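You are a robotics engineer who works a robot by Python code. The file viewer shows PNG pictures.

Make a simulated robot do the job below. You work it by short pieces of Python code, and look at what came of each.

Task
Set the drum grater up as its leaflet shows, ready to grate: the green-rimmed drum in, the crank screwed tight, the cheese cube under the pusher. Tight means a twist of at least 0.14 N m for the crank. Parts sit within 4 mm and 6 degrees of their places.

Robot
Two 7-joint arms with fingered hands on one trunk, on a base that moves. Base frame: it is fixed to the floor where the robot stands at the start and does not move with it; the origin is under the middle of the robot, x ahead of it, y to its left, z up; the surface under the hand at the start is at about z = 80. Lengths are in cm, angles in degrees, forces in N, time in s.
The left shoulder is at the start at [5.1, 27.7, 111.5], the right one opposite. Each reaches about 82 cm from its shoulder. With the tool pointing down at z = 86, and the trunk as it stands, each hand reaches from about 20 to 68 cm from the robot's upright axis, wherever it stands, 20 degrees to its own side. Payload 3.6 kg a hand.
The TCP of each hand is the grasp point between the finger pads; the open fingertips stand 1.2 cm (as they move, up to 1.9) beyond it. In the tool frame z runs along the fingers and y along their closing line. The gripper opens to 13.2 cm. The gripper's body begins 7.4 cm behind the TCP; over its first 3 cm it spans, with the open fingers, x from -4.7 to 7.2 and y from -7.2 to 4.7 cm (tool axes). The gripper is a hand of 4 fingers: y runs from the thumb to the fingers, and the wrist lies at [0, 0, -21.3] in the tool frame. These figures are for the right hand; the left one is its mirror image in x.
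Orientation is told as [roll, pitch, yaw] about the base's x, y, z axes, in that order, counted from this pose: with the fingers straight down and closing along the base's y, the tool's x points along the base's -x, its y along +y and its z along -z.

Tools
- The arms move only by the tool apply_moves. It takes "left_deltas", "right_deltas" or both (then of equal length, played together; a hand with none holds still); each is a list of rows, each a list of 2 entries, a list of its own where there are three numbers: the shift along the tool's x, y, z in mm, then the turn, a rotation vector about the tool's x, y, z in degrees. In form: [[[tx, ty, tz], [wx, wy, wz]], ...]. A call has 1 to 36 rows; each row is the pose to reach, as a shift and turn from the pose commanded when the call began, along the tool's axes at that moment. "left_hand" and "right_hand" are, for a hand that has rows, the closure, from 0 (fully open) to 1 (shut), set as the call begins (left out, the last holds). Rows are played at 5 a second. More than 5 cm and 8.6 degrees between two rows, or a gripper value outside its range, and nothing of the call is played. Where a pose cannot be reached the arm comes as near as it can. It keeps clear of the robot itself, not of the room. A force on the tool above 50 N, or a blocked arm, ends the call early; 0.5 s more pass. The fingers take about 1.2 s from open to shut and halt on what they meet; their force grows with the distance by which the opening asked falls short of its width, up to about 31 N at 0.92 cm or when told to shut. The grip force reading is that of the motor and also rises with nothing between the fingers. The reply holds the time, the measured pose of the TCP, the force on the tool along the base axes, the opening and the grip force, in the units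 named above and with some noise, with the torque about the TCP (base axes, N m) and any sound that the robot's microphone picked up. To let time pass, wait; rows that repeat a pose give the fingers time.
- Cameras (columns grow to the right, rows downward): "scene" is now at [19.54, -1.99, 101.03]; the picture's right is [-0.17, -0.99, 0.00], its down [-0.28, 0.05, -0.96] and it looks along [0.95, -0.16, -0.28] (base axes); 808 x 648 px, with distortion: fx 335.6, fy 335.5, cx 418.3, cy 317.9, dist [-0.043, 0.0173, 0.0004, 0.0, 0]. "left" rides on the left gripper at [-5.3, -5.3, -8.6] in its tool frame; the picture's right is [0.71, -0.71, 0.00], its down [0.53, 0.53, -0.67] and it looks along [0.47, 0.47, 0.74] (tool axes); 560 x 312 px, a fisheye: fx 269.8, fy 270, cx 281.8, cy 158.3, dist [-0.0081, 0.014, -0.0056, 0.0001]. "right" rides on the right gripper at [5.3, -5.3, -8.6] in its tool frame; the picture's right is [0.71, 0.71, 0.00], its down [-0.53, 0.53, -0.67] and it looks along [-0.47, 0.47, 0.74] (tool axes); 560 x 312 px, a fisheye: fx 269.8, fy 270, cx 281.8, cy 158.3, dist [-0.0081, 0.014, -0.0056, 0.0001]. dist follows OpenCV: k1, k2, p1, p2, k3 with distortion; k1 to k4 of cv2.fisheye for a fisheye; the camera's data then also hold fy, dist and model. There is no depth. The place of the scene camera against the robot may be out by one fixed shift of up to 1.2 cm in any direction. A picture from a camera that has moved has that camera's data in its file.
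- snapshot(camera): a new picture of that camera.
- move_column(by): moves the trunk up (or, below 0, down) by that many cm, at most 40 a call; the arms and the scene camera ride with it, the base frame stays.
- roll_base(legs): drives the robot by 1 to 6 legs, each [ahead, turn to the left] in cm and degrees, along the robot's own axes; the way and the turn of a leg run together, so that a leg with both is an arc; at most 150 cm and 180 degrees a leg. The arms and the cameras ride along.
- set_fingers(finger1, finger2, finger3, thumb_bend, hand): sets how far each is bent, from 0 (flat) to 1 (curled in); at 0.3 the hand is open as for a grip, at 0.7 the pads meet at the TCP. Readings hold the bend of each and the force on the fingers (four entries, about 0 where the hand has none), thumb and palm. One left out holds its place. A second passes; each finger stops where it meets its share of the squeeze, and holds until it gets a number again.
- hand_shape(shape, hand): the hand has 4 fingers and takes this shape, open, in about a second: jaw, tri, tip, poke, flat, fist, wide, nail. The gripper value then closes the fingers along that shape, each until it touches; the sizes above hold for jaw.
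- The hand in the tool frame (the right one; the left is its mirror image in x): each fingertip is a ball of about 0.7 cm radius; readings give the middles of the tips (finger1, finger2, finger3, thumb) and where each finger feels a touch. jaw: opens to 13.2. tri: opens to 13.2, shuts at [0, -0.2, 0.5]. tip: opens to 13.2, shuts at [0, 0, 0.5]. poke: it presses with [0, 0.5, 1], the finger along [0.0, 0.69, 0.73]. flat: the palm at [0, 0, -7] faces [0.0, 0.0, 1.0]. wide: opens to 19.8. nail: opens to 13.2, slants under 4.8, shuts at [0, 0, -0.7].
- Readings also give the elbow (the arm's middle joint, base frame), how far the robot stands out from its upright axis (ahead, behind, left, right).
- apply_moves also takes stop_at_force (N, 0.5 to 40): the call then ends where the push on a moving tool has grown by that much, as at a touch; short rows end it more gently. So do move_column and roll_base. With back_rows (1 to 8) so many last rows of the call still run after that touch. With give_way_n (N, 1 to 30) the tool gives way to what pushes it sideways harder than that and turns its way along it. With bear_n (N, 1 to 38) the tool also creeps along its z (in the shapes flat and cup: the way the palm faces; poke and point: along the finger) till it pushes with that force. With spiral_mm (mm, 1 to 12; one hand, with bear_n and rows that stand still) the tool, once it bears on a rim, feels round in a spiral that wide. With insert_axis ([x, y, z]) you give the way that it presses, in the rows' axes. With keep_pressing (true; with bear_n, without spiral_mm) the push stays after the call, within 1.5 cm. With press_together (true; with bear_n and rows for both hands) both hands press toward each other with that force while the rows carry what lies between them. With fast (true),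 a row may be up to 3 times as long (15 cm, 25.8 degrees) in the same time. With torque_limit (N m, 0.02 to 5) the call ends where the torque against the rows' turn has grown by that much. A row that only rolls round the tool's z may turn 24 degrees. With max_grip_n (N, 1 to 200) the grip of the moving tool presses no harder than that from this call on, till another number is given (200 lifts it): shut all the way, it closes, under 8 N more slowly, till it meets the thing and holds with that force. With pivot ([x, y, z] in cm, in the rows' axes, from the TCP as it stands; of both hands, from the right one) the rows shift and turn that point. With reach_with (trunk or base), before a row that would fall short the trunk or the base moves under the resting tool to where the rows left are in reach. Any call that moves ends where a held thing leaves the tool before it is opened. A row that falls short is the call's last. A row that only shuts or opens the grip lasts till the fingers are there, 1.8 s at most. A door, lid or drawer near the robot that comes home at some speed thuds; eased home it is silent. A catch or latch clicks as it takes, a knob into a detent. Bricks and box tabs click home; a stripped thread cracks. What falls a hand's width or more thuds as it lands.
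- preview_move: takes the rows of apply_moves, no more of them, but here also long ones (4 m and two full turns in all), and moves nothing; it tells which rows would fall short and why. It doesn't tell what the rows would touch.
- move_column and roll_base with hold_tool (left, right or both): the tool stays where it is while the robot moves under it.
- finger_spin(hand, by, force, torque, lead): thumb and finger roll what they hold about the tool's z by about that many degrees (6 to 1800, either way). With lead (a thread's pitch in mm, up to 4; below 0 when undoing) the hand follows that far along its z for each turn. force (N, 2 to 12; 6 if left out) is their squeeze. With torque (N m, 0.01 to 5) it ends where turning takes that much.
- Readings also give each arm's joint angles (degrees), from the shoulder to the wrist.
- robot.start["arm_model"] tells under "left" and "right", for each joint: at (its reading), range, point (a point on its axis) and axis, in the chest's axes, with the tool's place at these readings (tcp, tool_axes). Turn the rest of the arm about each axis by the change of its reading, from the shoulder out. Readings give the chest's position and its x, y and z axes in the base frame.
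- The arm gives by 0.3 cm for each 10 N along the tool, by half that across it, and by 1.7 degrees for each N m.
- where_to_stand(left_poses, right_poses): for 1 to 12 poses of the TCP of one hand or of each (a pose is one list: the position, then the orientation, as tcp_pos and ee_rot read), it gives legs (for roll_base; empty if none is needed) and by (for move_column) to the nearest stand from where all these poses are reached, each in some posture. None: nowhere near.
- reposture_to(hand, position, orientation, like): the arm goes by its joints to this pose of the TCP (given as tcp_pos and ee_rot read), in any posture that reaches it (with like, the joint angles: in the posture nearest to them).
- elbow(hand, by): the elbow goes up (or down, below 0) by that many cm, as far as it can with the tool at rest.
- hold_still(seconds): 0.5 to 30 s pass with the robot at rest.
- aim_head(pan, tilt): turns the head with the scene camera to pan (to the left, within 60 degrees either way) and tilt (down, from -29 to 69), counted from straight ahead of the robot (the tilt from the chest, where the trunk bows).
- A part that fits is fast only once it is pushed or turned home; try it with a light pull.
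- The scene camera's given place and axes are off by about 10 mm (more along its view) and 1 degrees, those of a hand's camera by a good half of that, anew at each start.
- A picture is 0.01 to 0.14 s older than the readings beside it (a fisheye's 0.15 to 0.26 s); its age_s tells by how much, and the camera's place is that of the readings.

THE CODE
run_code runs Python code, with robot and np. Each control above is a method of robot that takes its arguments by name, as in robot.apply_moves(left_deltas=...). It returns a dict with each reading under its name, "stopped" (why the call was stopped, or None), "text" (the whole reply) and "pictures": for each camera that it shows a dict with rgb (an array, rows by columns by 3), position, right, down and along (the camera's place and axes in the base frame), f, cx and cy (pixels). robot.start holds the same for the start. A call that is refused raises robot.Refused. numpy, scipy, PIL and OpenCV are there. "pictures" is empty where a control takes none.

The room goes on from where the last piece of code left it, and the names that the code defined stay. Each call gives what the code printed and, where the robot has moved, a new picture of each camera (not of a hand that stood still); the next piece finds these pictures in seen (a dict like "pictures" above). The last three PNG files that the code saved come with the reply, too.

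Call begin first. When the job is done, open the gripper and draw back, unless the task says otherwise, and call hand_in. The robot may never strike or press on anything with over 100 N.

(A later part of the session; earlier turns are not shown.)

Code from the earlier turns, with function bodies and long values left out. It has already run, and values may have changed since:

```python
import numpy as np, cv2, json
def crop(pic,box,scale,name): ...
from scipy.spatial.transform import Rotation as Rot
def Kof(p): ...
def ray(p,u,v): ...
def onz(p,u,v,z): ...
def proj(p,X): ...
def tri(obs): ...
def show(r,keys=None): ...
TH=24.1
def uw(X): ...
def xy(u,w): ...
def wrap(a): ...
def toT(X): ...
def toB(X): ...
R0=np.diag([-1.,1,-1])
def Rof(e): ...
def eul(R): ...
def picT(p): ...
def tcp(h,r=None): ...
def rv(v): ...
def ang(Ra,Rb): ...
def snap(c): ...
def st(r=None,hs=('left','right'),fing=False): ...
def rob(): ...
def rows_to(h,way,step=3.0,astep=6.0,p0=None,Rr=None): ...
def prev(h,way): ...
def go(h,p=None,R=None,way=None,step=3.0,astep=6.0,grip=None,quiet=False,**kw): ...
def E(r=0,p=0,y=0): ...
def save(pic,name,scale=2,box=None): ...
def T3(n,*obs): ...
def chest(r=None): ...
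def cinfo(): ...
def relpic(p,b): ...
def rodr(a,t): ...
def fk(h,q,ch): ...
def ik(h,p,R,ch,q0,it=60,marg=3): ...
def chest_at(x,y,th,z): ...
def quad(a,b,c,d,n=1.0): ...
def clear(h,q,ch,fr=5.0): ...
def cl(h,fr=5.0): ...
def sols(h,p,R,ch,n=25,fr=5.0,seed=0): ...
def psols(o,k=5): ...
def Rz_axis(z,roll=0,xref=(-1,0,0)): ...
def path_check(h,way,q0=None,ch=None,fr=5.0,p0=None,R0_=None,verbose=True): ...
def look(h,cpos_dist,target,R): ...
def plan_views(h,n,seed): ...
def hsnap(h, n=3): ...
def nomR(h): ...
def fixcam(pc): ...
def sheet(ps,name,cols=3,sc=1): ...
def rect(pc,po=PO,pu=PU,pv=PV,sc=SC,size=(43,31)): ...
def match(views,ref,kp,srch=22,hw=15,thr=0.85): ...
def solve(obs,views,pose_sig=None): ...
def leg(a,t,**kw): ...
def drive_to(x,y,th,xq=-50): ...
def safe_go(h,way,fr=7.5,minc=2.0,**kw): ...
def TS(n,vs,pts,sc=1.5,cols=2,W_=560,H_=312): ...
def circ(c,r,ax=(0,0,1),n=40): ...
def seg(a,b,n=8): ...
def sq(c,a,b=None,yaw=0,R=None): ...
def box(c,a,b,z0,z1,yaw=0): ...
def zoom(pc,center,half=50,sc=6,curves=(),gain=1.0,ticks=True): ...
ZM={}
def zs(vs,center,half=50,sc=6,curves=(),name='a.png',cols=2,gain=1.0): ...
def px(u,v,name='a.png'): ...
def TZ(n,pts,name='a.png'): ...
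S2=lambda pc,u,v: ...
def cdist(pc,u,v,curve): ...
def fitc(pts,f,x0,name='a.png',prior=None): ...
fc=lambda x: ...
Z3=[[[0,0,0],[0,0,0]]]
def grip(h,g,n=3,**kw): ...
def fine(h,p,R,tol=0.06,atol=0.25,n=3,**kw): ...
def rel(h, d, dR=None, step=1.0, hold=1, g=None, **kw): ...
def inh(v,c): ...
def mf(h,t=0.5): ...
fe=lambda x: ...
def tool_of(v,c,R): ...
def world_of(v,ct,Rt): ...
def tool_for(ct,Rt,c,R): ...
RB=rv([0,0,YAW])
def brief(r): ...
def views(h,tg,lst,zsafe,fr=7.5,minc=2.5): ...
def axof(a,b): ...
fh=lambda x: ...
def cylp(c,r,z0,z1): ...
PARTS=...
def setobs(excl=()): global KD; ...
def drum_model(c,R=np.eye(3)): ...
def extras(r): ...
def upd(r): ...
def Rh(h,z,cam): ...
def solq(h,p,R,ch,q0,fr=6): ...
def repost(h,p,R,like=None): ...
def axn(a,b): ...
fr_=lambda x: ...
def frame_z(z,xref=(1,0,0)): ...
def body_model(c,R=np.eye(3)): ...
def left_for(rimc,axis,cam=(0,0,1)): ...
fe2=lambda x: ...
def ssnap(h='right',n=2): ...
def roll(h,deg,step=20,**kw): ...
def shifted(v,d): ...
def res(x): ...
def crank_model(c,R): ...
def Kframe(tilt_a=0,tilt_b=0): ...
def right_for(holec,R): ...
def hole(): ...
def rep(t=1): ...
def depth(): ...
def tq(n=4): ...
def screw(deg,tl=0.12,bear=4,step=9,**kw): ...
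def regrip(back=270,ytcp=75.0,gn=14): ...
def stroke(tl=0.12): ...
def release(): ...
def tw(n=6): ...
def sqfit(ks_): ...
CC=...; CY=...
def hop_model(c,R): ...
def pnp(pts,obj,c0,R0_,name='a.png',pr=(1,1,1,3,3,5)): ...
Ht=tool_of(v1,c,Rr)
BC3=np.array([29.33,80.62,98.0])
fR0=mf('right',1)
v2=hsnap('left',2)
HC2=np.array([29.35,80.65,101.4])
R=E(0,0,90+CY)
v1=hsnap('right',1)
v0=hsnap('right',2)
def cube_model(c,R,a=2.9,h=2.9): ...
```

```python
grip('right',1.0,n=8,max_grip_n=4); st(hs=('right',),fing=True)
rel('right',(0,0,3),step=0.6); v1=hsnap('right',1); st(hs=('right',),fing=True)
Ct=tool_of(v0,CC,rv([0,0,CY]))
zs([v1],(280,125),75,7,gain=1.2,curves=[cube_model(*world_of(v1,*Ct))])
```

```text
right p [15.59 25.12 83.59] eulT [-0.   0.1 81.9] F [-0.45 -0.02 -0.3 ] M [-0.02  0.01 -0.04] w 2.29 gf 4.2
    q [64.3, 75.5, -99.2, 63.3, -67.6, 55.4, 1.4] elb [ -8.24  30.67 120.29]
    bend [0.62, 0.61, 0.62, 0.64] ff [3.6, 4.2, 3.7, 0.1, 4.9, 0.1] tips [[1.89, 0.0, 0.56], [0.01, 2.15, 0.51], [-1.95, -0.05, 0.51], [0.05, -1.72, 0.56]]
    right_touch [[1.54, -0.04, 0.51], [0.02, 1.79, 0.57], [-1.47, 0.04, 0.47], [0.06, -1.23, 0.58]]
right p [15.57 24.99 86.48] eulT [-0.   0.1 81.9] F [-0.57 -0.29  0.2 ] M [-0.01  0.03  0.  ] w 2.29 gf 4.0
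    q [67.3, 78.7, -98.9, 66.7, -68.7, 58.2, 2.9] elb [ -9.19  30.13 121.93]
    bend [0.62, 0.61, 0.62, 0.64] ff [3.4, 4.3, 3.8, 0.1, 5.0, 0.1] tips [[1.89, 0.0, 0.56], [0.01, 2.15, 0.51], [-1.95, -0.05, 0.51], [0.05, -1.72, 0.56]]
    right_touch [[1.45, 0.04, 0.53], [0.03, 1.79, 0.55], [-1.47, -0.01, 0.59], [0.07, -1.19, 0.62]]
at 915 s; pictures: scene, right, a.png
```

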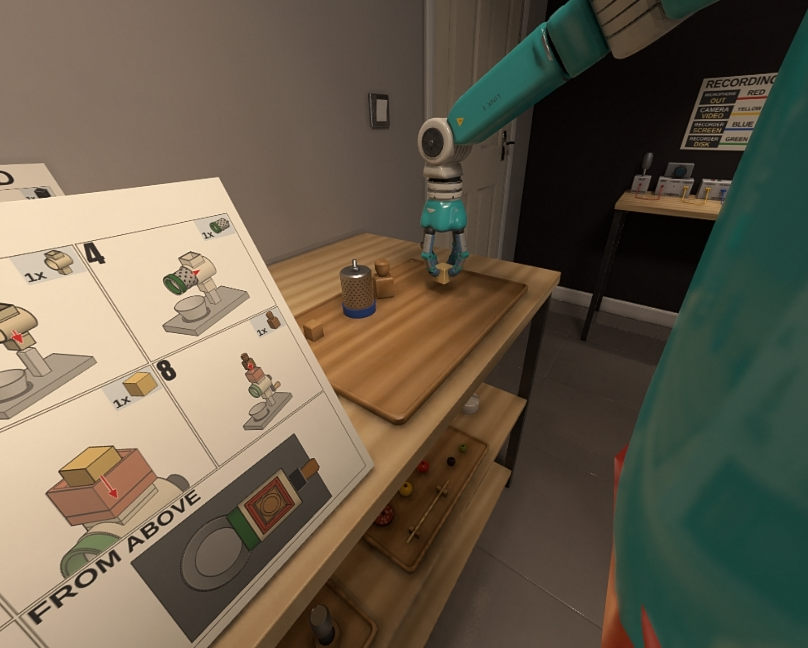

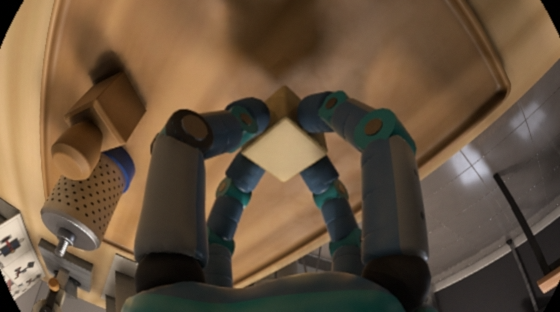

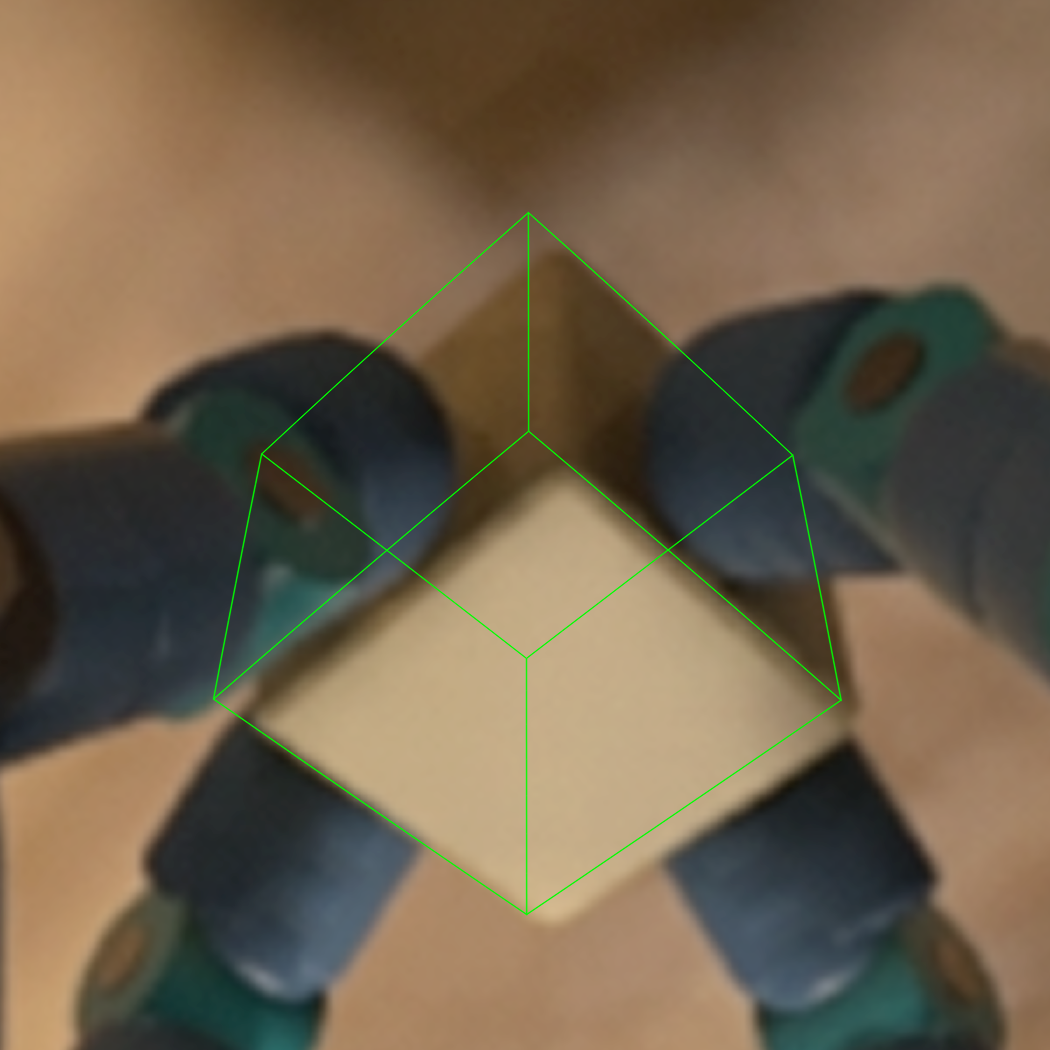

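```python
import inspect
st()
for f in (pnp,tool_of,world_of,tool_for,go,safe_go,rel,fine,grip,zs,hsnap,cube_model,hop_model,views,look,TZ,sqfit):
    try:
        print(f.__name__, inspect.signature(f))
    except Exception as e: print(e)
print(CY, Ct)
print(ZM['a.png'].keys() if isinstance(ZM['a.png'],dict) else type(ZM['a.png']), )
```

```text
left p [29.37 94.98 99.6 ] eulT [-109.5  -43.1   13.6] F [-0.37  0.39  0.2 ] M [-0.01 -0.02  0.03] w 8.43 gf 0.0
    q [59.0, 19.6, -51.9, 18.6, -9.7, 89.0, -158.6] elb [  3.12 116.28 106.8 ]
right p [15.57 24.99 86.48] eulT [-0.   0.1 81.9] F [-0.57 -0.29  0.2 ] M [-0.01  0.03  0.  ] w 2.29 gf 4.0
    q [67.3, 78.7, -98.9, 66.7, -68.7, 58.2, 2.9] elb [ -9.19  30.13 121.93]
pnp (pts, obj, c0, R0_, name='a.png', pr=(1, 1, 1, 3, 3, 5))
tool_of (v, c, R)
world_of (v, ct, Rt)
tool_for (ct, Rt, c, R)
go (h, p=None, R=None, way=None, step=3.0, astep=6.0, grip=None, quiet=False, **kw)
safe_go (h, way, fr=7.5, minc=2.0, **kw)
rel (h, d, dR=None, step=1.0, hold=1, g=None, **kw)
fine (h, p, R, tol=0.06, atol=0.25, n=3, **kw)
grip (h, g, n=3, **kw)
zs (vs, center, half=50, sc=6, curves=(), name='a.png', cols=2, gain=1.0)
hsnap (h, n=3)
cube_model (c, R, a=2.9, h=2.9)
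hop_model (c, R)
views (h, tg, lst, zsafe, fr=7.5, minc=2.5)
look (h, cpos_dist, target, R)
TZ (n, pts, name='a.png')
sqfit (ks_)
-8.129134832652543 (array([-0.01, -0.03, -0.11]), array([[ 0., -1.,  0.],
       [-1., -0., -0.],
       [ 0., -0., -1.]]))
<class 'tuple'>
at 915 s; pictures: none, as the robot has not moved
```

View /tmp/a.png

```text
The path /tmp/a.png does not exist. Please provide a valid path.
```

```python
import os
print(os.getcwd())
pts=[(567,467),(553,248),(247,715),(860,728),(548,930)]
res=pnp(pts,[(1.45,-1.45,0),(1.45,-1.45,-2.9),(1.45,1.45,0),(-1.45,-1.45,0),(-1.45,1.45,0)], v1['tp']+np.array([0,0,.1]), rv([0,0,CY]), pr=(.3,.3,.3,1,1,3))
print(res)
```

```text
/workdir/runs/start0
pnp [-0.33  0.17 -0.15  0.31 -0.15 -1.11] rms 0.32
(array([15.25, 25.16, 86.43]), array([[ 0.99,  0.16, -0.  ],
       [-0.16,  0.99, -0.01],
       [ 0.  ,  0.01,  1.  ]]))
at 915 s; pictures: none, as the robot has not moved
```

```python
c_,R_=res
Ct=tool_of(v1,c_,R_); print(Ct)
v2=hsnap('right')
c2,R2=world_of(v2,*Ct)
zs([v2],c2+np.array([0,0,-1]),half=90,sc=6,curves=cube_model(c2,R2),cols=1)
print(R0 if 'R0' in globals() else None)
print(PARTS if 'PARTS' in globals() else None)
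```

```text
8, 81.8 ],
       [33.09, 82.74, 81.8 ],
       [33.08, 83.69, 81.8 ],
       [33.08, 84.65, 81.8 ],
       [33.07, 85.6 , 81.8 ],
       [33.07, 86.56, 81.8 ],
       [33.07, 87.51, 81.8 ],
       [33.06, 88.47, 81.8 ],
       [33.06, 89.42, 81.8 ],
       [33.05, 90.38, 81.8 ],
       [33.05, 91.33, 81.8 ],
       [33.04, 92.29, 81.8 ],
       [33.04, 93.24, 81.8 ],
       [33.03, 94.2 , 81.8 ],
       [34.12, 73.19, 81.8 ],
       [34.11, 74.15, 81.8 ],
       [34.11, 75.1 , 81.8 ],
       [34.1 , 76.06, 81.8 ],
       [34.1 , 77.01, 81.8 ],
       [34.09, 77.97, 81.8 ],
       [34.09, 78.92, 81.8 ],
       [34.08, 79.88, 81.8 ],
       [34.08, 80.83, 81.8 ],
       [34.08, 81.79, 81.8 ],
       [34.07, 82.74, 81.8 ],
       [34.07, 83.7 , 81.8 ],
       [34.06, 84.65, 81.8 ],
       [34.06, 85.61, 81.8 ],
       [34.05, 86.56, 81.8 ],
       [34.05, 87.52, 81.8 ],
       [34.04, 88.47, 81.8 ],
       [34.04, 89.43, 81.8 ],
       [34.03, 90.38, 81.8 ],
       [34.03, 91.34, 81.8 ],
       [34.03, 92.29, 81.8 ],
       [34.02, 93.25, 81.8 ],
       [34.02, 94.2 , 81.8 ],
       [35.1 , 73.2 , 81.8 ],
       [35.1 , 74.15, 81.8 ],
       [35.09, 75.11, 81.8 ],
       [35.09, 76.06, 81.8 ],
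       [35.08, 77.02, 81.8 ],
       [35.08, 77.97, 81.8 ],
       [35.07, 78.93, 81.8 ],
       [35.07, 79.88, 81.8 ],
       [35.06, 80.84, 81.8 ],
       [35.06, 81.79, 81.8 ],
       [35.05, 82.75, 81.8 ],
       [35.05, 83.7 , 81.8 ],
       [35.05, 84.65, 81.8 ],
       [35.04, 85.61, 81.8 ],
       [35.04, 86.56, 81.8 ],
       [35.03, 87.52, 81.8 ],
       [35.03, 88.47, 81.8 ],
       [35.02, 89.43, 81.8 ],
       [35.02, 90.38, 81.8 ],
       [35.01, 91.34, 81.8 ],
       [35.01, 92.29, 81.8 ],
       [35.  , 93.25, 81.8 ],
       [35.  , 94.2 , 81.8 ]]), 'bowl': array([[29.18, 91.78, 82.  ],
       [27.65, 91.48, 82.  ],
       [26.35, 90.61, 82.  ],
       [25.48, 89.31, 82.  ],
       [25.18, 87.78, 82.  ],
       [25.48, 86.25, 82.  ],
       [26.35, 84.95, 82.  ],
       [27.65, 84.08, 82.  ],
       [29.18, 83.78, 82.  ],
       [30.71, 84.08, 82.  ],
       [32.01, 84.95, 82.  ],
       [32.88, 86.25, 82.  ],
       [33.18, 87.78, 82.  ],
       [32.88, 89.31, 82.  ],
       [32.01, 90.61, 82.  ],
       [30.71, 91.48, 82.  ],
       [29.18, 91.78, 82.  ],
       [29.18, 91.78, 82.95],
       [27.65, 91.48, 82.95],
       [26.35, 90.61, 82.95],
       [25.48, 89.31, 82.95],
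       [25.18, 87.78, 82.95],
       [25.48, 86.25, 82.95],
       [26.35, 84.95, 82.95],
       [27.65, 84.08, 82.95],
       [29.18, 83.78, 82.95],
       [30.71, 84.08, 82.95],
       [32.01, 84.95, 82.95],
       [32.88, 86.25, 82.95],
       [33.18, 87.78, 82.95],
       [32.88, 89.31, 82.95],
       [32.01, 90.61, 82.95],
       [30.71, 91.48, 82.95],
       [29.18, 91.78, 82.95],
       [29.18, 91.78, 83.9 ],
       [27.65, 91.48, 83.9 ],
       [26.35, 90.61, 83.9 ],
       [25.48, 89.31, 83.9 ],
       [25.18, 87.78, 83.9 ],
       [25.48, 86.25, 83.9 ],
       [26.35, 84.95, 83.9 ],
       [27.65, 84.08, 83.9 ],
       [29.18, 83.78, 83.9 ],
       [30.71, 84.08, 83.9 ],
       [32.01, 84.95, 83.9 ],
       [32.88, 86.25, 83.9 ],
       [33.18, 87.78, 83.9 ],
       [32.88, 89.31, 83.9 ],
       [32.01, 90.61, 83.9 ],
       [30.71, 91.48, 83.9 ],
       [29.18, 91.78, 83.9 ],
       [29.18, 91.78, 84.85],
       [27.65, 91.48, 84.85],
       [26.35, 90.61, 84.85],
       [25.48, 89.31, 84.85],
       [25.18, 87.78, 84.85],
       [25.48, 86.25, 84.85],
       [26.35, 84.95, 84.85],
       [27.65, 84.08, 84.85],
       [29.18, 83.78, 84.85],
       [30.71, 84.08, 84.85],
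       [32.01, 84.95, 84.85],
       [32.88, 86.25, 84.85],
       [33.18, 87.78, 84.85],
       [32.88, 89.31, 84.85],
       [32.01, 90.61, 84.85],
       [30.71, 91.48, 84.85],
       [29.18, 91.78, 84.85],
       [29.18, 91.78, 85.8 ],
       [27.65, 91.48, 85.8 ],
       [26.35, 90.61, 85.8 ],
       [25.48, 89.31, 85.8 ],
       [25.18, 87.78, 85.8 ],
       [25.48, 86.25, 85.8 ],
       [26.35, 84.95, 85.8 ],
       [27.65, 84.08, 85.8 ],
       [29.18, 83.78, 85.8 ],
       [30.71, 84.08, 85.8 ],
       [32.01, 84.95, 85.8 ],
       [32.88, 86.25, 85.8 ],
       [33.18, 87.78, 85.8 ],
       [32.88, 89.31, 85.8 ],
       [32.01, 90.61, 85.8 ],
       [30.71, 91.48, 85.8 ],
       [29.18, 91.78, 85.8 ],
       [29.18, 87.78, 85.8 ]]), 'body': array([[29.32, 77.2 , 89.7 ],
       [28.11, 77.2 , 89.94],
       [27.09, 77.2 , 90.62],
       ...,
       [29.94, 75.79, 94.3 ],
       [29.4 , 75.9 , 94.3 ],
       [29.4 , 74.5 , 94.3 ]], shape=(547, 3)), 'hop2': array([[ 29.35,  83.95,  97.  ],
       [ 28.09,  83.7 ,  97.  ],
       [ 27.02,  82.98,  97.  ],
       [ 26.3 ,  81.91,  97.  ],
       [ 26.05,  80.65,  97.  ],
       [ 26.3 ,  79.39,  97.  ],
       [ 27.02,  78.32,  97.  ],
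       [ 28.09,  77.6 ,  97.  ],
       [ 29.35,  77.35,  97.  ],
       [ 30.61,  77.6 ,  97.  ],
       [ 31.68,  78.32,  97.  ],
       [ 32.4 ,  79.39,  97.  ],
       [ 32.65,  80.65,  97.  ],
       [ 32.4 ,  81.91,  97.  ],
       [ 31.68,  82.98,  97.  ],
       [ 30.61,  83.7 ,  97.  ],
       [ 29.35,  83.95,  97.  ],
       [ 29.35,  83.95,  97.88],
       [ 28.09,  83.7 ,  97.88],
       [ 27.02,  82.98,  97.88],
       [ 26.3 ,  81.91,  97.88],
       [ 26.05,  80.65,  97.88],
       [ 26.3 ,  79.39,  97.88],
       [ 27.02,  78.32,  97.88],
       [ 28.09,  77.6 ,  97.88],
       [ 29.35,  77.35,  97.88],
       [ 30.61,  77.6 ,  97.88],
       [ 31.68,  78.32,  97.88],
       [ 32.4 ,  79.39,  97.88],
       [ 32.65,  80.65,  97.88],
       [ 32.4 ,  81.91,  97.88],
       [ 31.68,  82.98,  97.88],
       [ 30.61,  83.7 ,  97.88],
       [ 29.35,  83.95,  97.88],
       [ 29.35,  83.95,  98.76],
       [ 28.09,  83.7 ,  98.76],
       [ 27.02,  82.98,  98.76],
       [ 26.3 ,  81.91,  98.76],
       [ 26.05,  80.65,  98.76],
       [ 26.3 ,  79.39,  98.76],
       [ 27.02,  78.32,  98.76],
       [ 28.09,  77.6 ,  98.76],
       [ 29.35,  77.35,  98.76],
       [ 30.61,  77.6 ,  98.76],
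       [ 31.68,  78.32,  98.76],
       [ 32.4 ,  79.39,  98.76],
       [ 32.65,  80.65,  98.76],
       [ 32.4 ,  81.91,  98.76],
       [ 31.68,  82.98,  98.76],
       [ 30.61,  83.7 ,  98.76],
       [ 29.35,  83.95,  98.76],
       [ 29.35,  83.95,  99.64],
       [ 28.09,  83.7 ,  99.64],
       [ 27.02,  82.98,  99.64],
       [ 26.3 ,  81.91,  99.64],
       [ 26.05,  80.65,  99.64],
       [ 26.3 ,  79.39,  99.64],
       [ 27.02,  78.32,  99.64],
       [ 28.09,  77.6 ,  99.64],
       [ 29.35,  77.35,  99.64],
       [ 30.61,  77.6 ,  99.64],
       [ 31.68,  78.32,  99.64],
       [ 32.4 ,  79.39,  99.64],
       [ 32.65,  80.65,  99.64],
       [ 32.4 ,  81.91,  99.64],
       [ 31.68,  82.98,  99.64],
       [ 30.61,  83.7 ,  99.64],
       [ 29.35,  83.95,  99.64],
       [ 29.35,  83.95, 100.52],
       [ 28.09,  83.7 , 100.52],
       [ 27.02,  82.98, 100.52],
       [ 26.3 ,  81.91, 100.52],
       [ 26.05,  80.65, 100.52],
       [ 26.3 ,  79.39, 100.52],
       [ 27.02,  78.32, 100.52],
       [ 28.09,  77.6 , 100.52],
       [ 29.35,  77.35, 100.52],
       [ 30.61,  77.6 , 100.52],
       [ 31.68,  78.32, 100.52],
       [ 32.4 ,  79.39, 100.52],
       [ 32.65,  80.65, 100.52],
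       [ 32.4 ,  81.91, 100.52],
       [ 31.68,  82.98, 100.52],
       [ 30.61,  83.7 , 100.52],
       [ 29.35,  83.95, 100.52],
       [ 29.35,  83.95, 101.4 ],
       [ 28.09,  83.7 , 101.4 ],
       [ 27.02,  82.98, 101.4 ],
       [ 26.3 ,  81.91, 101.4 ],
       [ 26.05,  80.65, 101.4 ],
       [ 26.3 ,  79.39, 101.4 ],
       [ 27.02,  78.32, 101.4 ],
       [ 28.09,  77.6 , 101.4 ],
       [ 29.35,  77.35, 101.4 ],
       [ 30.61,  77.6 , 101.4 ],
       [ 31.68,  78.32, 101.4 ],
       [ 32.4 ,  79.39, 101.4 ],
       [ 32.65,  80.65, 101.4 ],
       [ 32.4 ,  81.91, 101.4 ],
       [ 31.68,  82.98, 101.4 ],
       [ 30.61,  83.7 , 101.4 ],
       [ 29.35,  83.95, 101.4 ],
       [ 29.35,  80.65, 101.4 ]])}
at 917 s; pictures: scene, a.png
```

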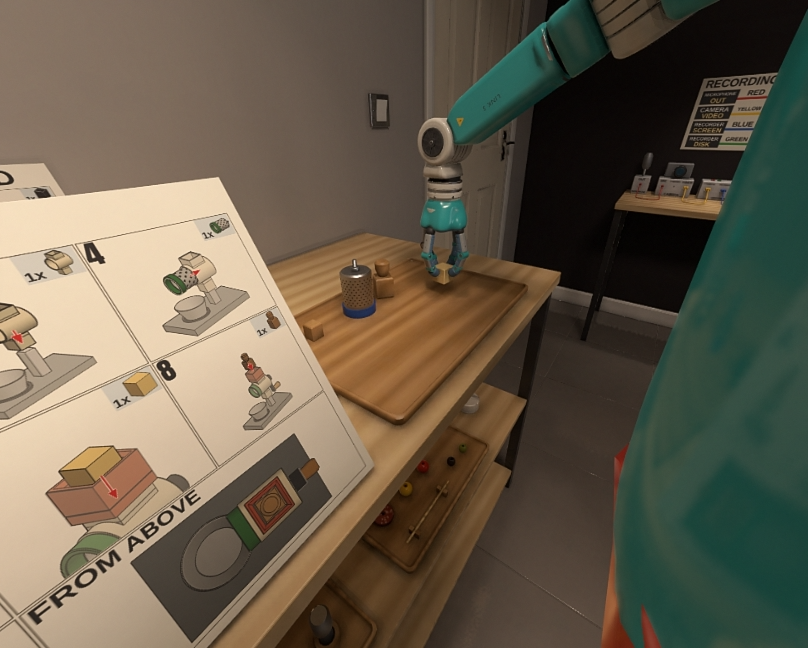

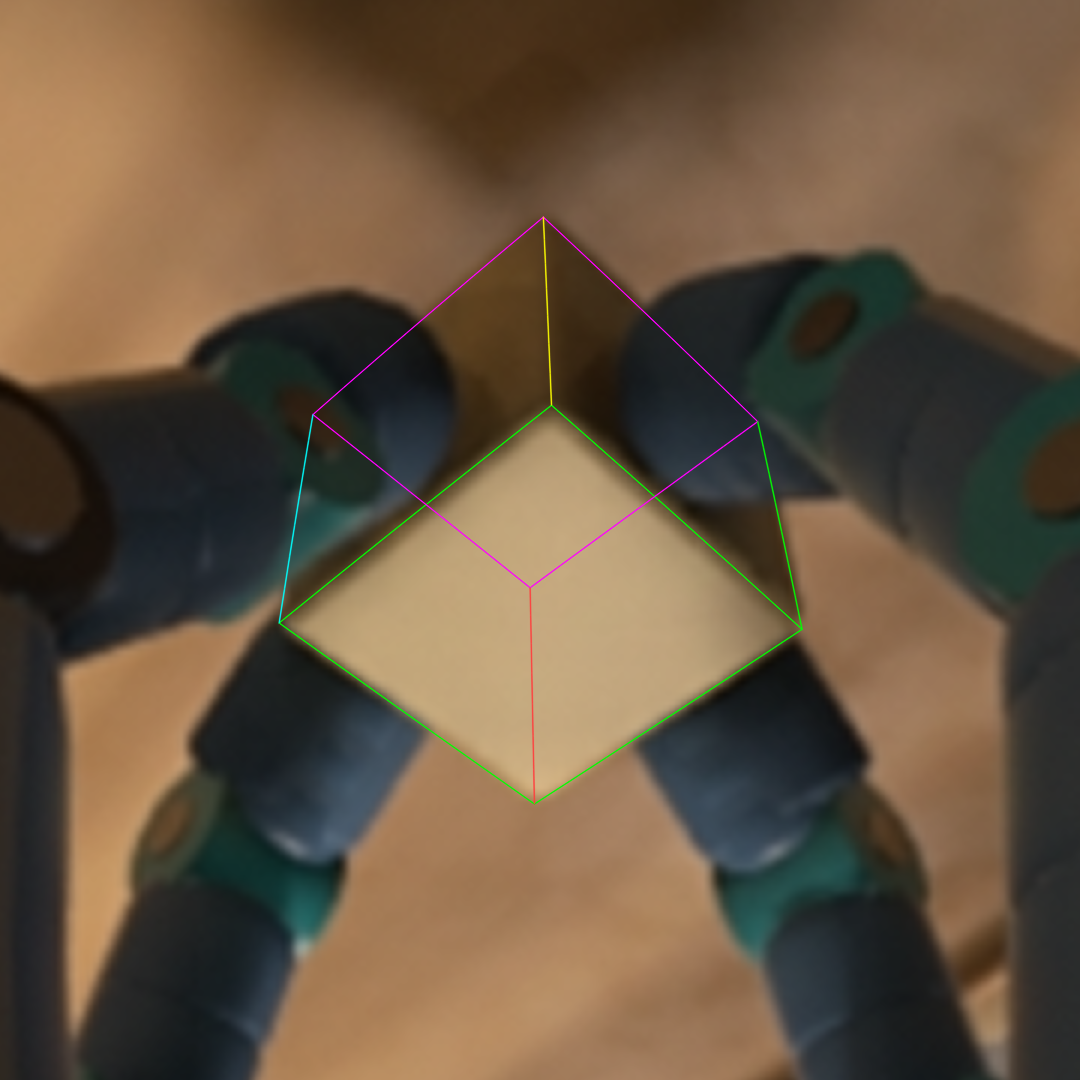

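```python
print(Ct)
pT,RT=tool_for(Ct[0],Ct[1],np.array([HC2[0],HC2[1],107.0]),RB)
print(pT,eul(RT))
way=[(np.array([15.6,25,93.]),E(0,0,82)),(np.array([19,32,101.]),E(0,0,86)),(np.array([24,48,106.]),RT),(np.array([28,62,107.]),RT),(np.array([29.3,74,107.]),RT)]
r=safe_go('right',way,fr=4.5,minc=1.5,step=2.5)
st(('right',))
```

```text
(array([-0.13,  0.35,  0.05]), array([[ 0.02, -1.  ,  0.01],
       [-1.  , -0.02,  0.  ],
       [-0.  , -0.01, -1.  ]]))
[ 29.7   80.54 107.05] [ 0.11  0.43 91.84]
Traceback (most recent call last):
  File "code107", line 6, in <module>
    r=safe_go('right',way,fr=4.5,minc=1.5,step=2.5)
  File "code21", line 14, in safe_go
    if e>0.3 or min(w.values())<minc: raise RuntimeError(f'unsafe {e:.2f} {w}')
                                      ^^^^^^^^^^^^^^^^^^^^^^^^^^^^^^^^^^^^^^^^^
RuntimeError: unsafe 204.39 {'up': 99, 'fore': 99, 'hand': 99, 'cam': 99, 'fing': 99}
at 917 s; pictures: none, as the robot has not moved
```

```python
print(tcp('right'))
```

```text
(array([  5.59, -28.87, -86.49]), array([[ 0.24, -0.97, -0.01],
       [ 0.97,  0.24, -0.  ],
       [ 0.  , -0.01,  1.  ]]))
at 917 s; pictures: none, as the robot has not moved
```

```python
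print(TH)
RT=rv([0,0,TH-90])
st()
print(rob())
```

```text
24.1
left p [29.36 94.98 99.61] eulT [-109.5  -43.1   13.6] F [ 0.38  0.6  -0.2 ] M [-0.01  0.01  0.01] w 8.43 gf 0.0
    q [59.0, 19.6, -51.9, 18.6, -9.7, 89.0, -158.6] elb [  3.12 116.28 106.8 ]
right p [15.57 24.99 86.48] eulT [-0.   0.1 81.9] F [-0.34 -0.51 -0.5 ] M [0.   0.   0.02] w 2.29 gf 3.9
    q [67.3, 78.7, -98.9, 66.7, -68.7, 58.2, 2.9] elb [ -9.19  30.13 121.93]
[-28.65  85.19  -0.6 ]
at 917 s; pictures: none, as the robot has not moved
```

```python
pCh,RCh=tool_for(Ct[0],Ct[1],np.array([HC2[0],HC2[1],107.0]),RB)
print(pCh,eul(RCh))
wy=[(np.array([15.6,25,93.]),E(0,0,82)),(np.array([19,32,101.]),E(0,0,86)),(np.array([24,48,106.]),RCh),(np.array([28,62,107.]),RCh),(np.array([29.5,74,107.]),RCh)]
r=safe_go('right',wy,fr=4.5,minc=1.5,step=2.5)
```

```text
[ 29.7   80.54 107.05] [ 0.11  0.43 91.84]
right p [ 29.42  74.1  107.62] eulT [ 0.3  0.2 91.6] F [-0.21 -0.23 -1.  ] M [ 0.01  0.01 -0.01] w 2.23 gf 3.8
    q [103.0, 26.4, -91.5, 49.4, -68.2, 87.1, 39.4] elb [  5.9   57.39 129.52]
at 922 s; pictures: scene, right
```

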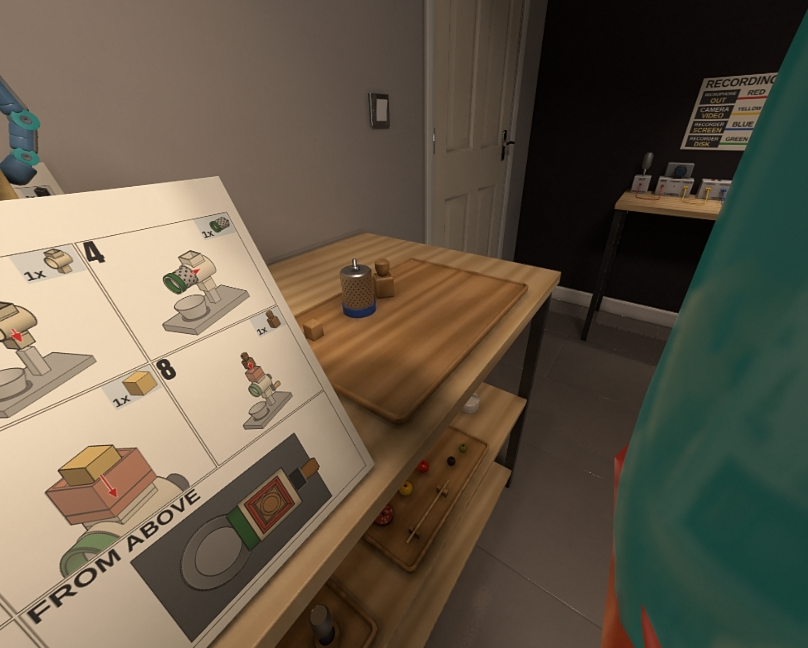

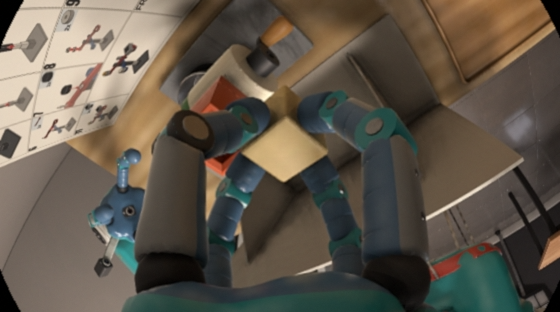

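```python
pCh,RCh=tool_for(Ct[0],Ct[1],np.array([HC2[0],HC2[1],105.2]),RB)
r=go('right',way=[(pCh+[0,0,1.5],RCh),(pCh,RCh)],step=1.5,stop_at_force=4)
fine('right',pCh,RCh)
vr=hsnap('right'); vl=hsnap('left')
cc,Rc=world_of(vr,*Ct); print(cc,eul(Rc) ,Rot.from_matrix(Rc).as_rotvec(degrees=True))
zs([vr,vl],np.array([HC2[0],HC2[1],102.5]),half=75,sc=5,curves=list(cube_model(cc,Rc))+list(hop_model(np.array(HC2),RB)),cols=2,gain=1.3)
```

```text
right p [ 29.7   80.27 104.96] eulT [ 0.1  0.7 92. ] F [0.52 0.43 0.5 ] M [0.04 0.02 0.02] w 2.31 gf 4.0
    q [102.3, 12.2, -91.5, 33.2, -68.8, 87.6, 36.9] elb [  5.57  64.79 126.97]
[ 29.41  80.62 105.19] [-179.73    0.11 -179.14] [-0.27 -0.11  0.86]
at 932 s; pictures: scene, right, a.png
```

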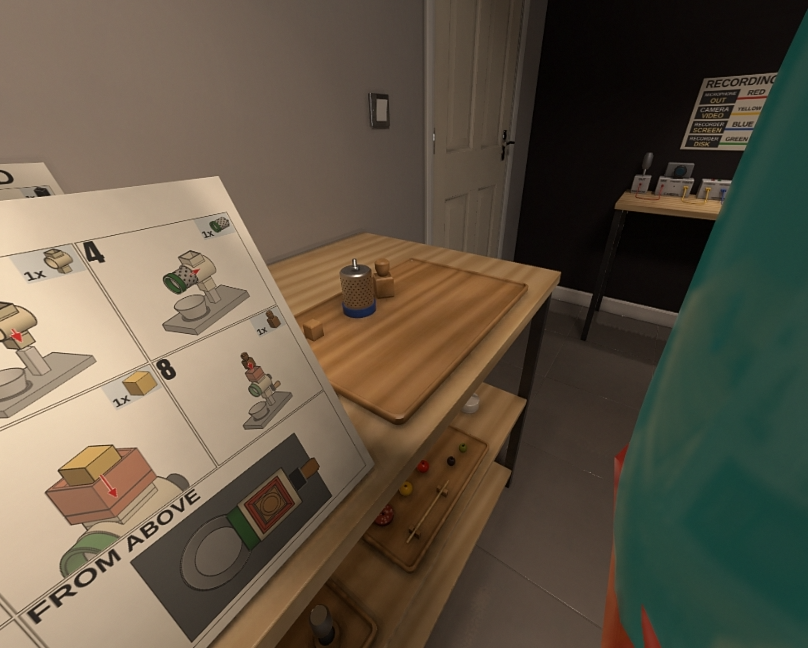

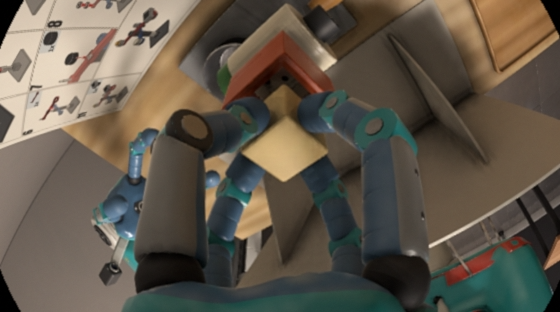

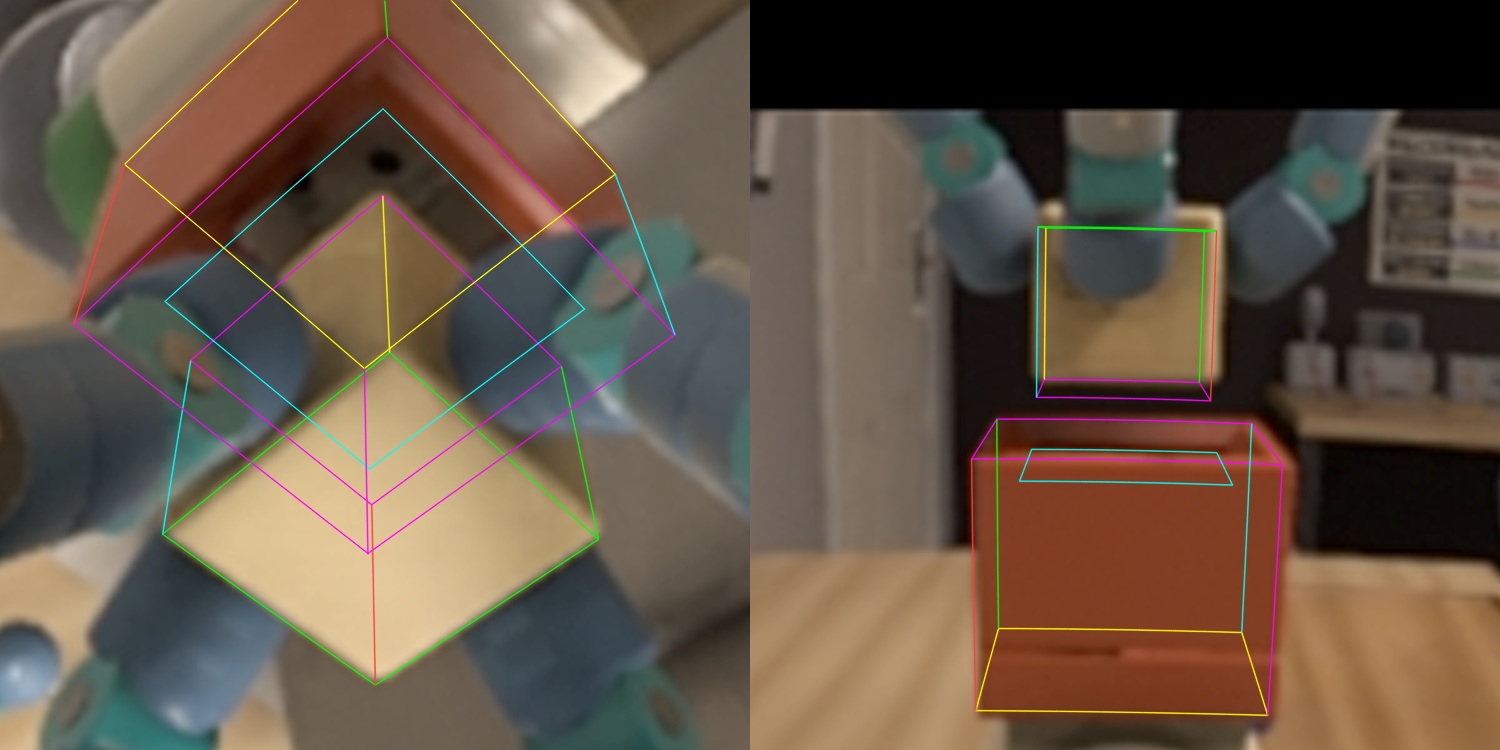

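```python
r=rel('right',[-0.08,0,-2.2],step=0.3,stop_at_force=2.0)
st(r,('right',),fing=True)
vr=hsnap('right'); vl=hsnap('left')
cc,Rc=world_of(vr,*Ct); print(cc,Rot.from_matrix(Rc).as_rotvec(degrees=True))
zs([vr,vl],np.array([HC2[0],HC2[1],101.5]),half=75,sc=5,curves=(),cols=2,gain=1.3)
```

```text
right p [ 29.67  80.53 103.06] eulT [ 0.   0.7 92. ] F [-0.39 -0.37 -0.3 ] M [-0.   -0.01 -0.02] w 2.27 gf 3.8
    q [100.7, 12.1, -91.9, 34.6, -69.3, 85.8, 37.9] elb [  5.45  64.35 125.69]
    bend [0.62, 0.61, 0.62, 0.64] ff [3.0, 5.0, 4.0, 0.0, 4.5, 0.0] tips [[1.94, 0.02, 0.51], [0.01, 2.16, 0.57], [-1.95, -0.05, 0.51], [0.05, -1.72, 0.56]]
    right_touch [[1.48, 0.05, 0.45], [0.06, 1.66, 0.52], [-1.54, -0.02, 0.45], [0.02, -1.31, 0.68]]
[ 29.31  80.65 103.02] [-0.27 -0.11  0.86]
at 937 s; pictures: scene, right, a.png
```

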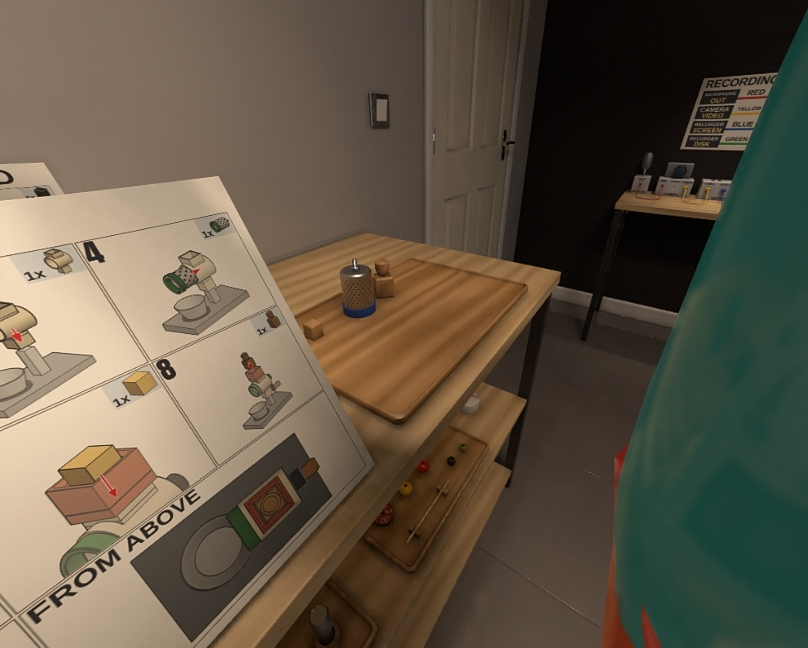

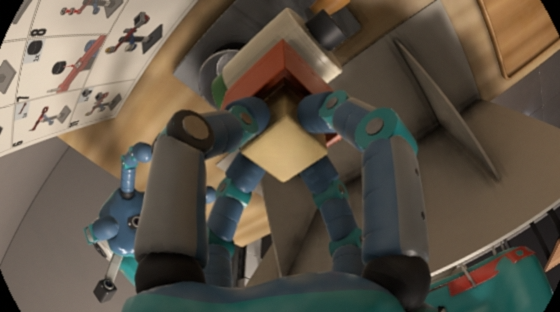

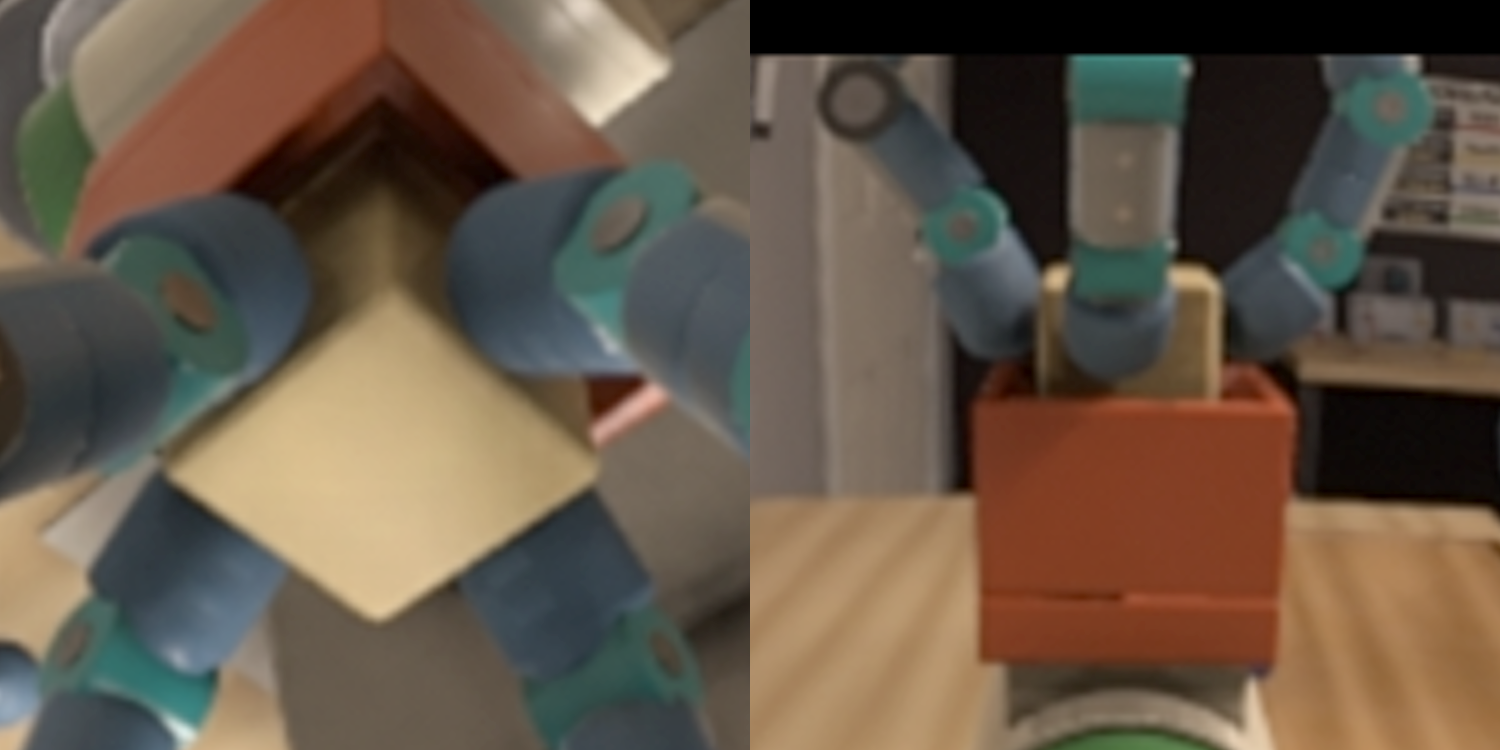

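```python
r=rel('right',[-0.06,0,-0.35],step=0.12,stop_at_force=1.5)
r=grip('right',0.72,n=5)
st(r,('right',),fing=True)
print(r['text'][-400:])
vr=hsnap('right'); vl=hsnap('left')
zs([vr,vl],np.array([HC2[0],HC2[1],100.5]),half=75,sc=5,curves=(),cols=2,gain=1.5)
```

```text
right p [ 29.52  80.5  102.73] eulT [ 0.   0.7 92. ] F [ 0.06 -0.36 -0.6 ] M [ 0.01 -0.01  0.  ] w 3.79 gf 0.0
    q [100.4, 12.1, -92.0, 35.0, -69.5, 85.4, 38.1] elb [  5.94  64.22 125.82]
    bend [0.59, 0.59, 0.59, 0.58] ff [0.0, 0.0, 0.0, 0.1, 0.1, 0.1] tips [[2.5, 0.02, 0.52], [0.06, 2.49, 0.46], [-2.51, 0.06, 0.51], [-0.03, -2.61, 0.47]]
-69.5, 85.4, 38.1]
right_elbow: [92.85, 13.4, 125.82]
right joints allow a turn about the tool's z of: [140.0, -210.0]
trunk travel left (down, up): [-48.0, 19.5]
robot x, y, heading: [97.86, 53.54, -66.5]
stands out: [66.5, 26.0, 38.9, 34.9]
chest position: [98.02, 53.15, 120.36]
chest axes: [[0.3991, -0.9168, -0.015], [0.9169, 0.3992, 0.0], [0.006, -0.0138, 0.9999]]
head pan, tilt: [-55.0, 30.1]
at 944 s; pictures: scene, right, a.png
```

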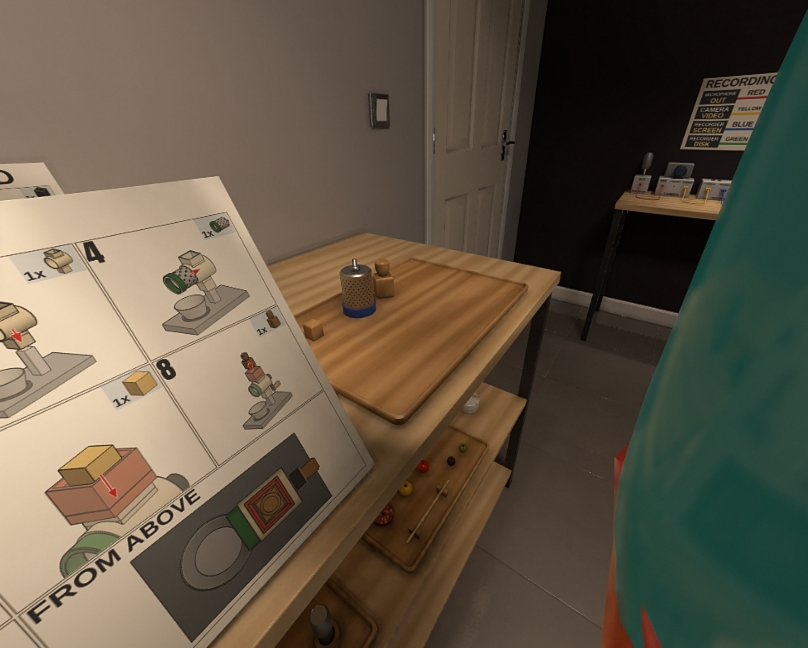

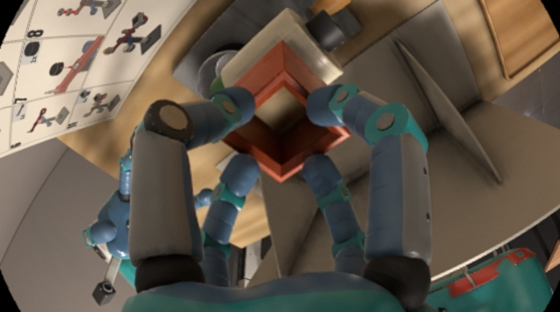

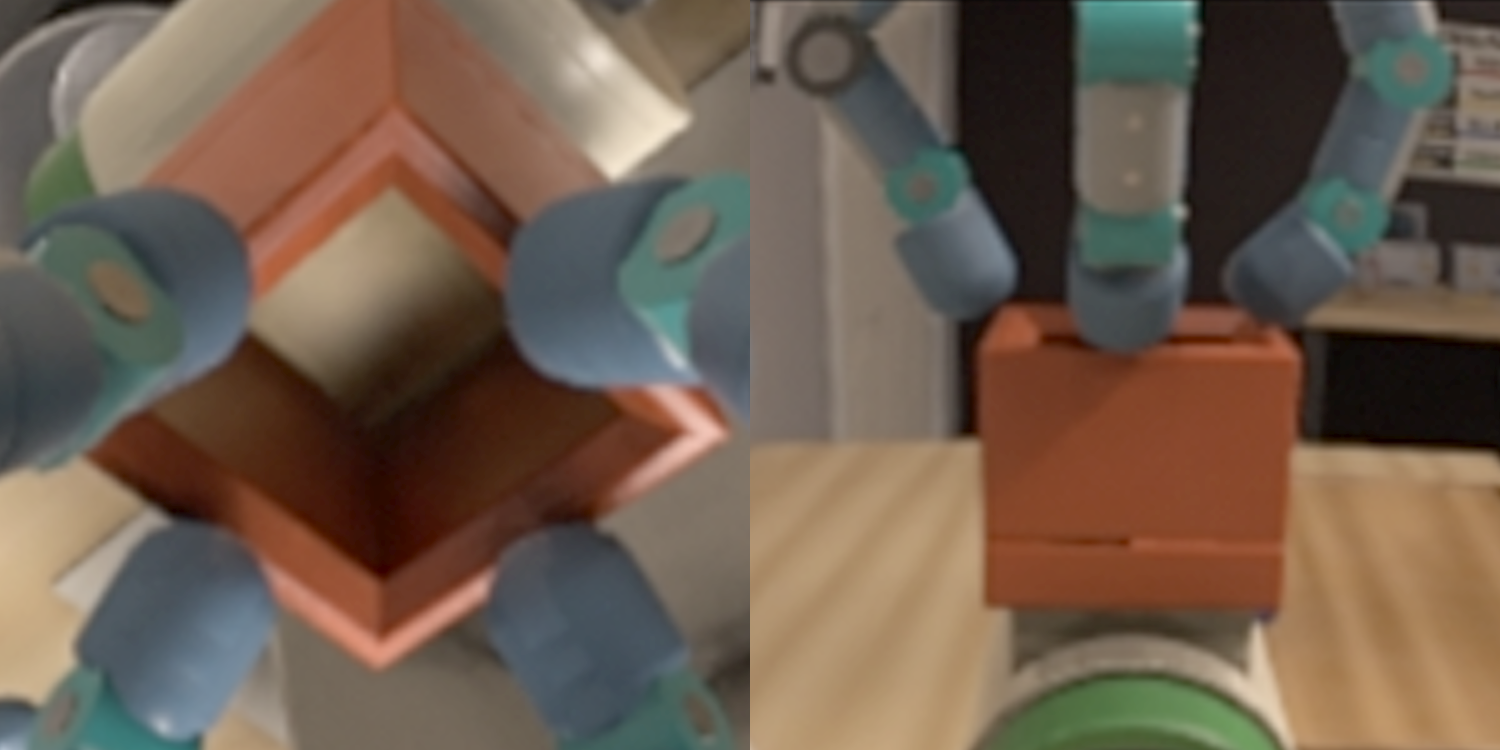

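```python
r=go('right',way=[(np.array([29.5,80.5,106.]),RCh),(np.array([27.3,82.6,108.5]),RCh)],step=1.5)
r=grip('right',0.35,n=4)
vr=hsnap('right',5)
zs([vr],np.array([HC2[0],HC2[1],100.]),half=55,sc=9,curves=(),cols=1,gain=1.6,name='b.png')
zs([vr],np.array([HC2[0],HC2[1],100.]),half=55,sc=9,curves=list(cube_model(np.array([BC3[0],BC3[1],98.4]),RB))+list(hop_model(np.array(HC2),RB)),cols=1,gain=1.6)
```

```text
right p [ 27.47  82.5  108.49] eulT [ 0.   0.6 92. ] F [0.65 0.48 0.1 ] M [ 0.02 -0.01  0.02] w 3.79 gf 0.0
    q [106.3, 14.4, -89.9, 40.6, -67.5, 89.4, 43.2] elb [  4.99  64.09 129.06]
at 949 s; pictures: scene, right, b.png, a.png
```

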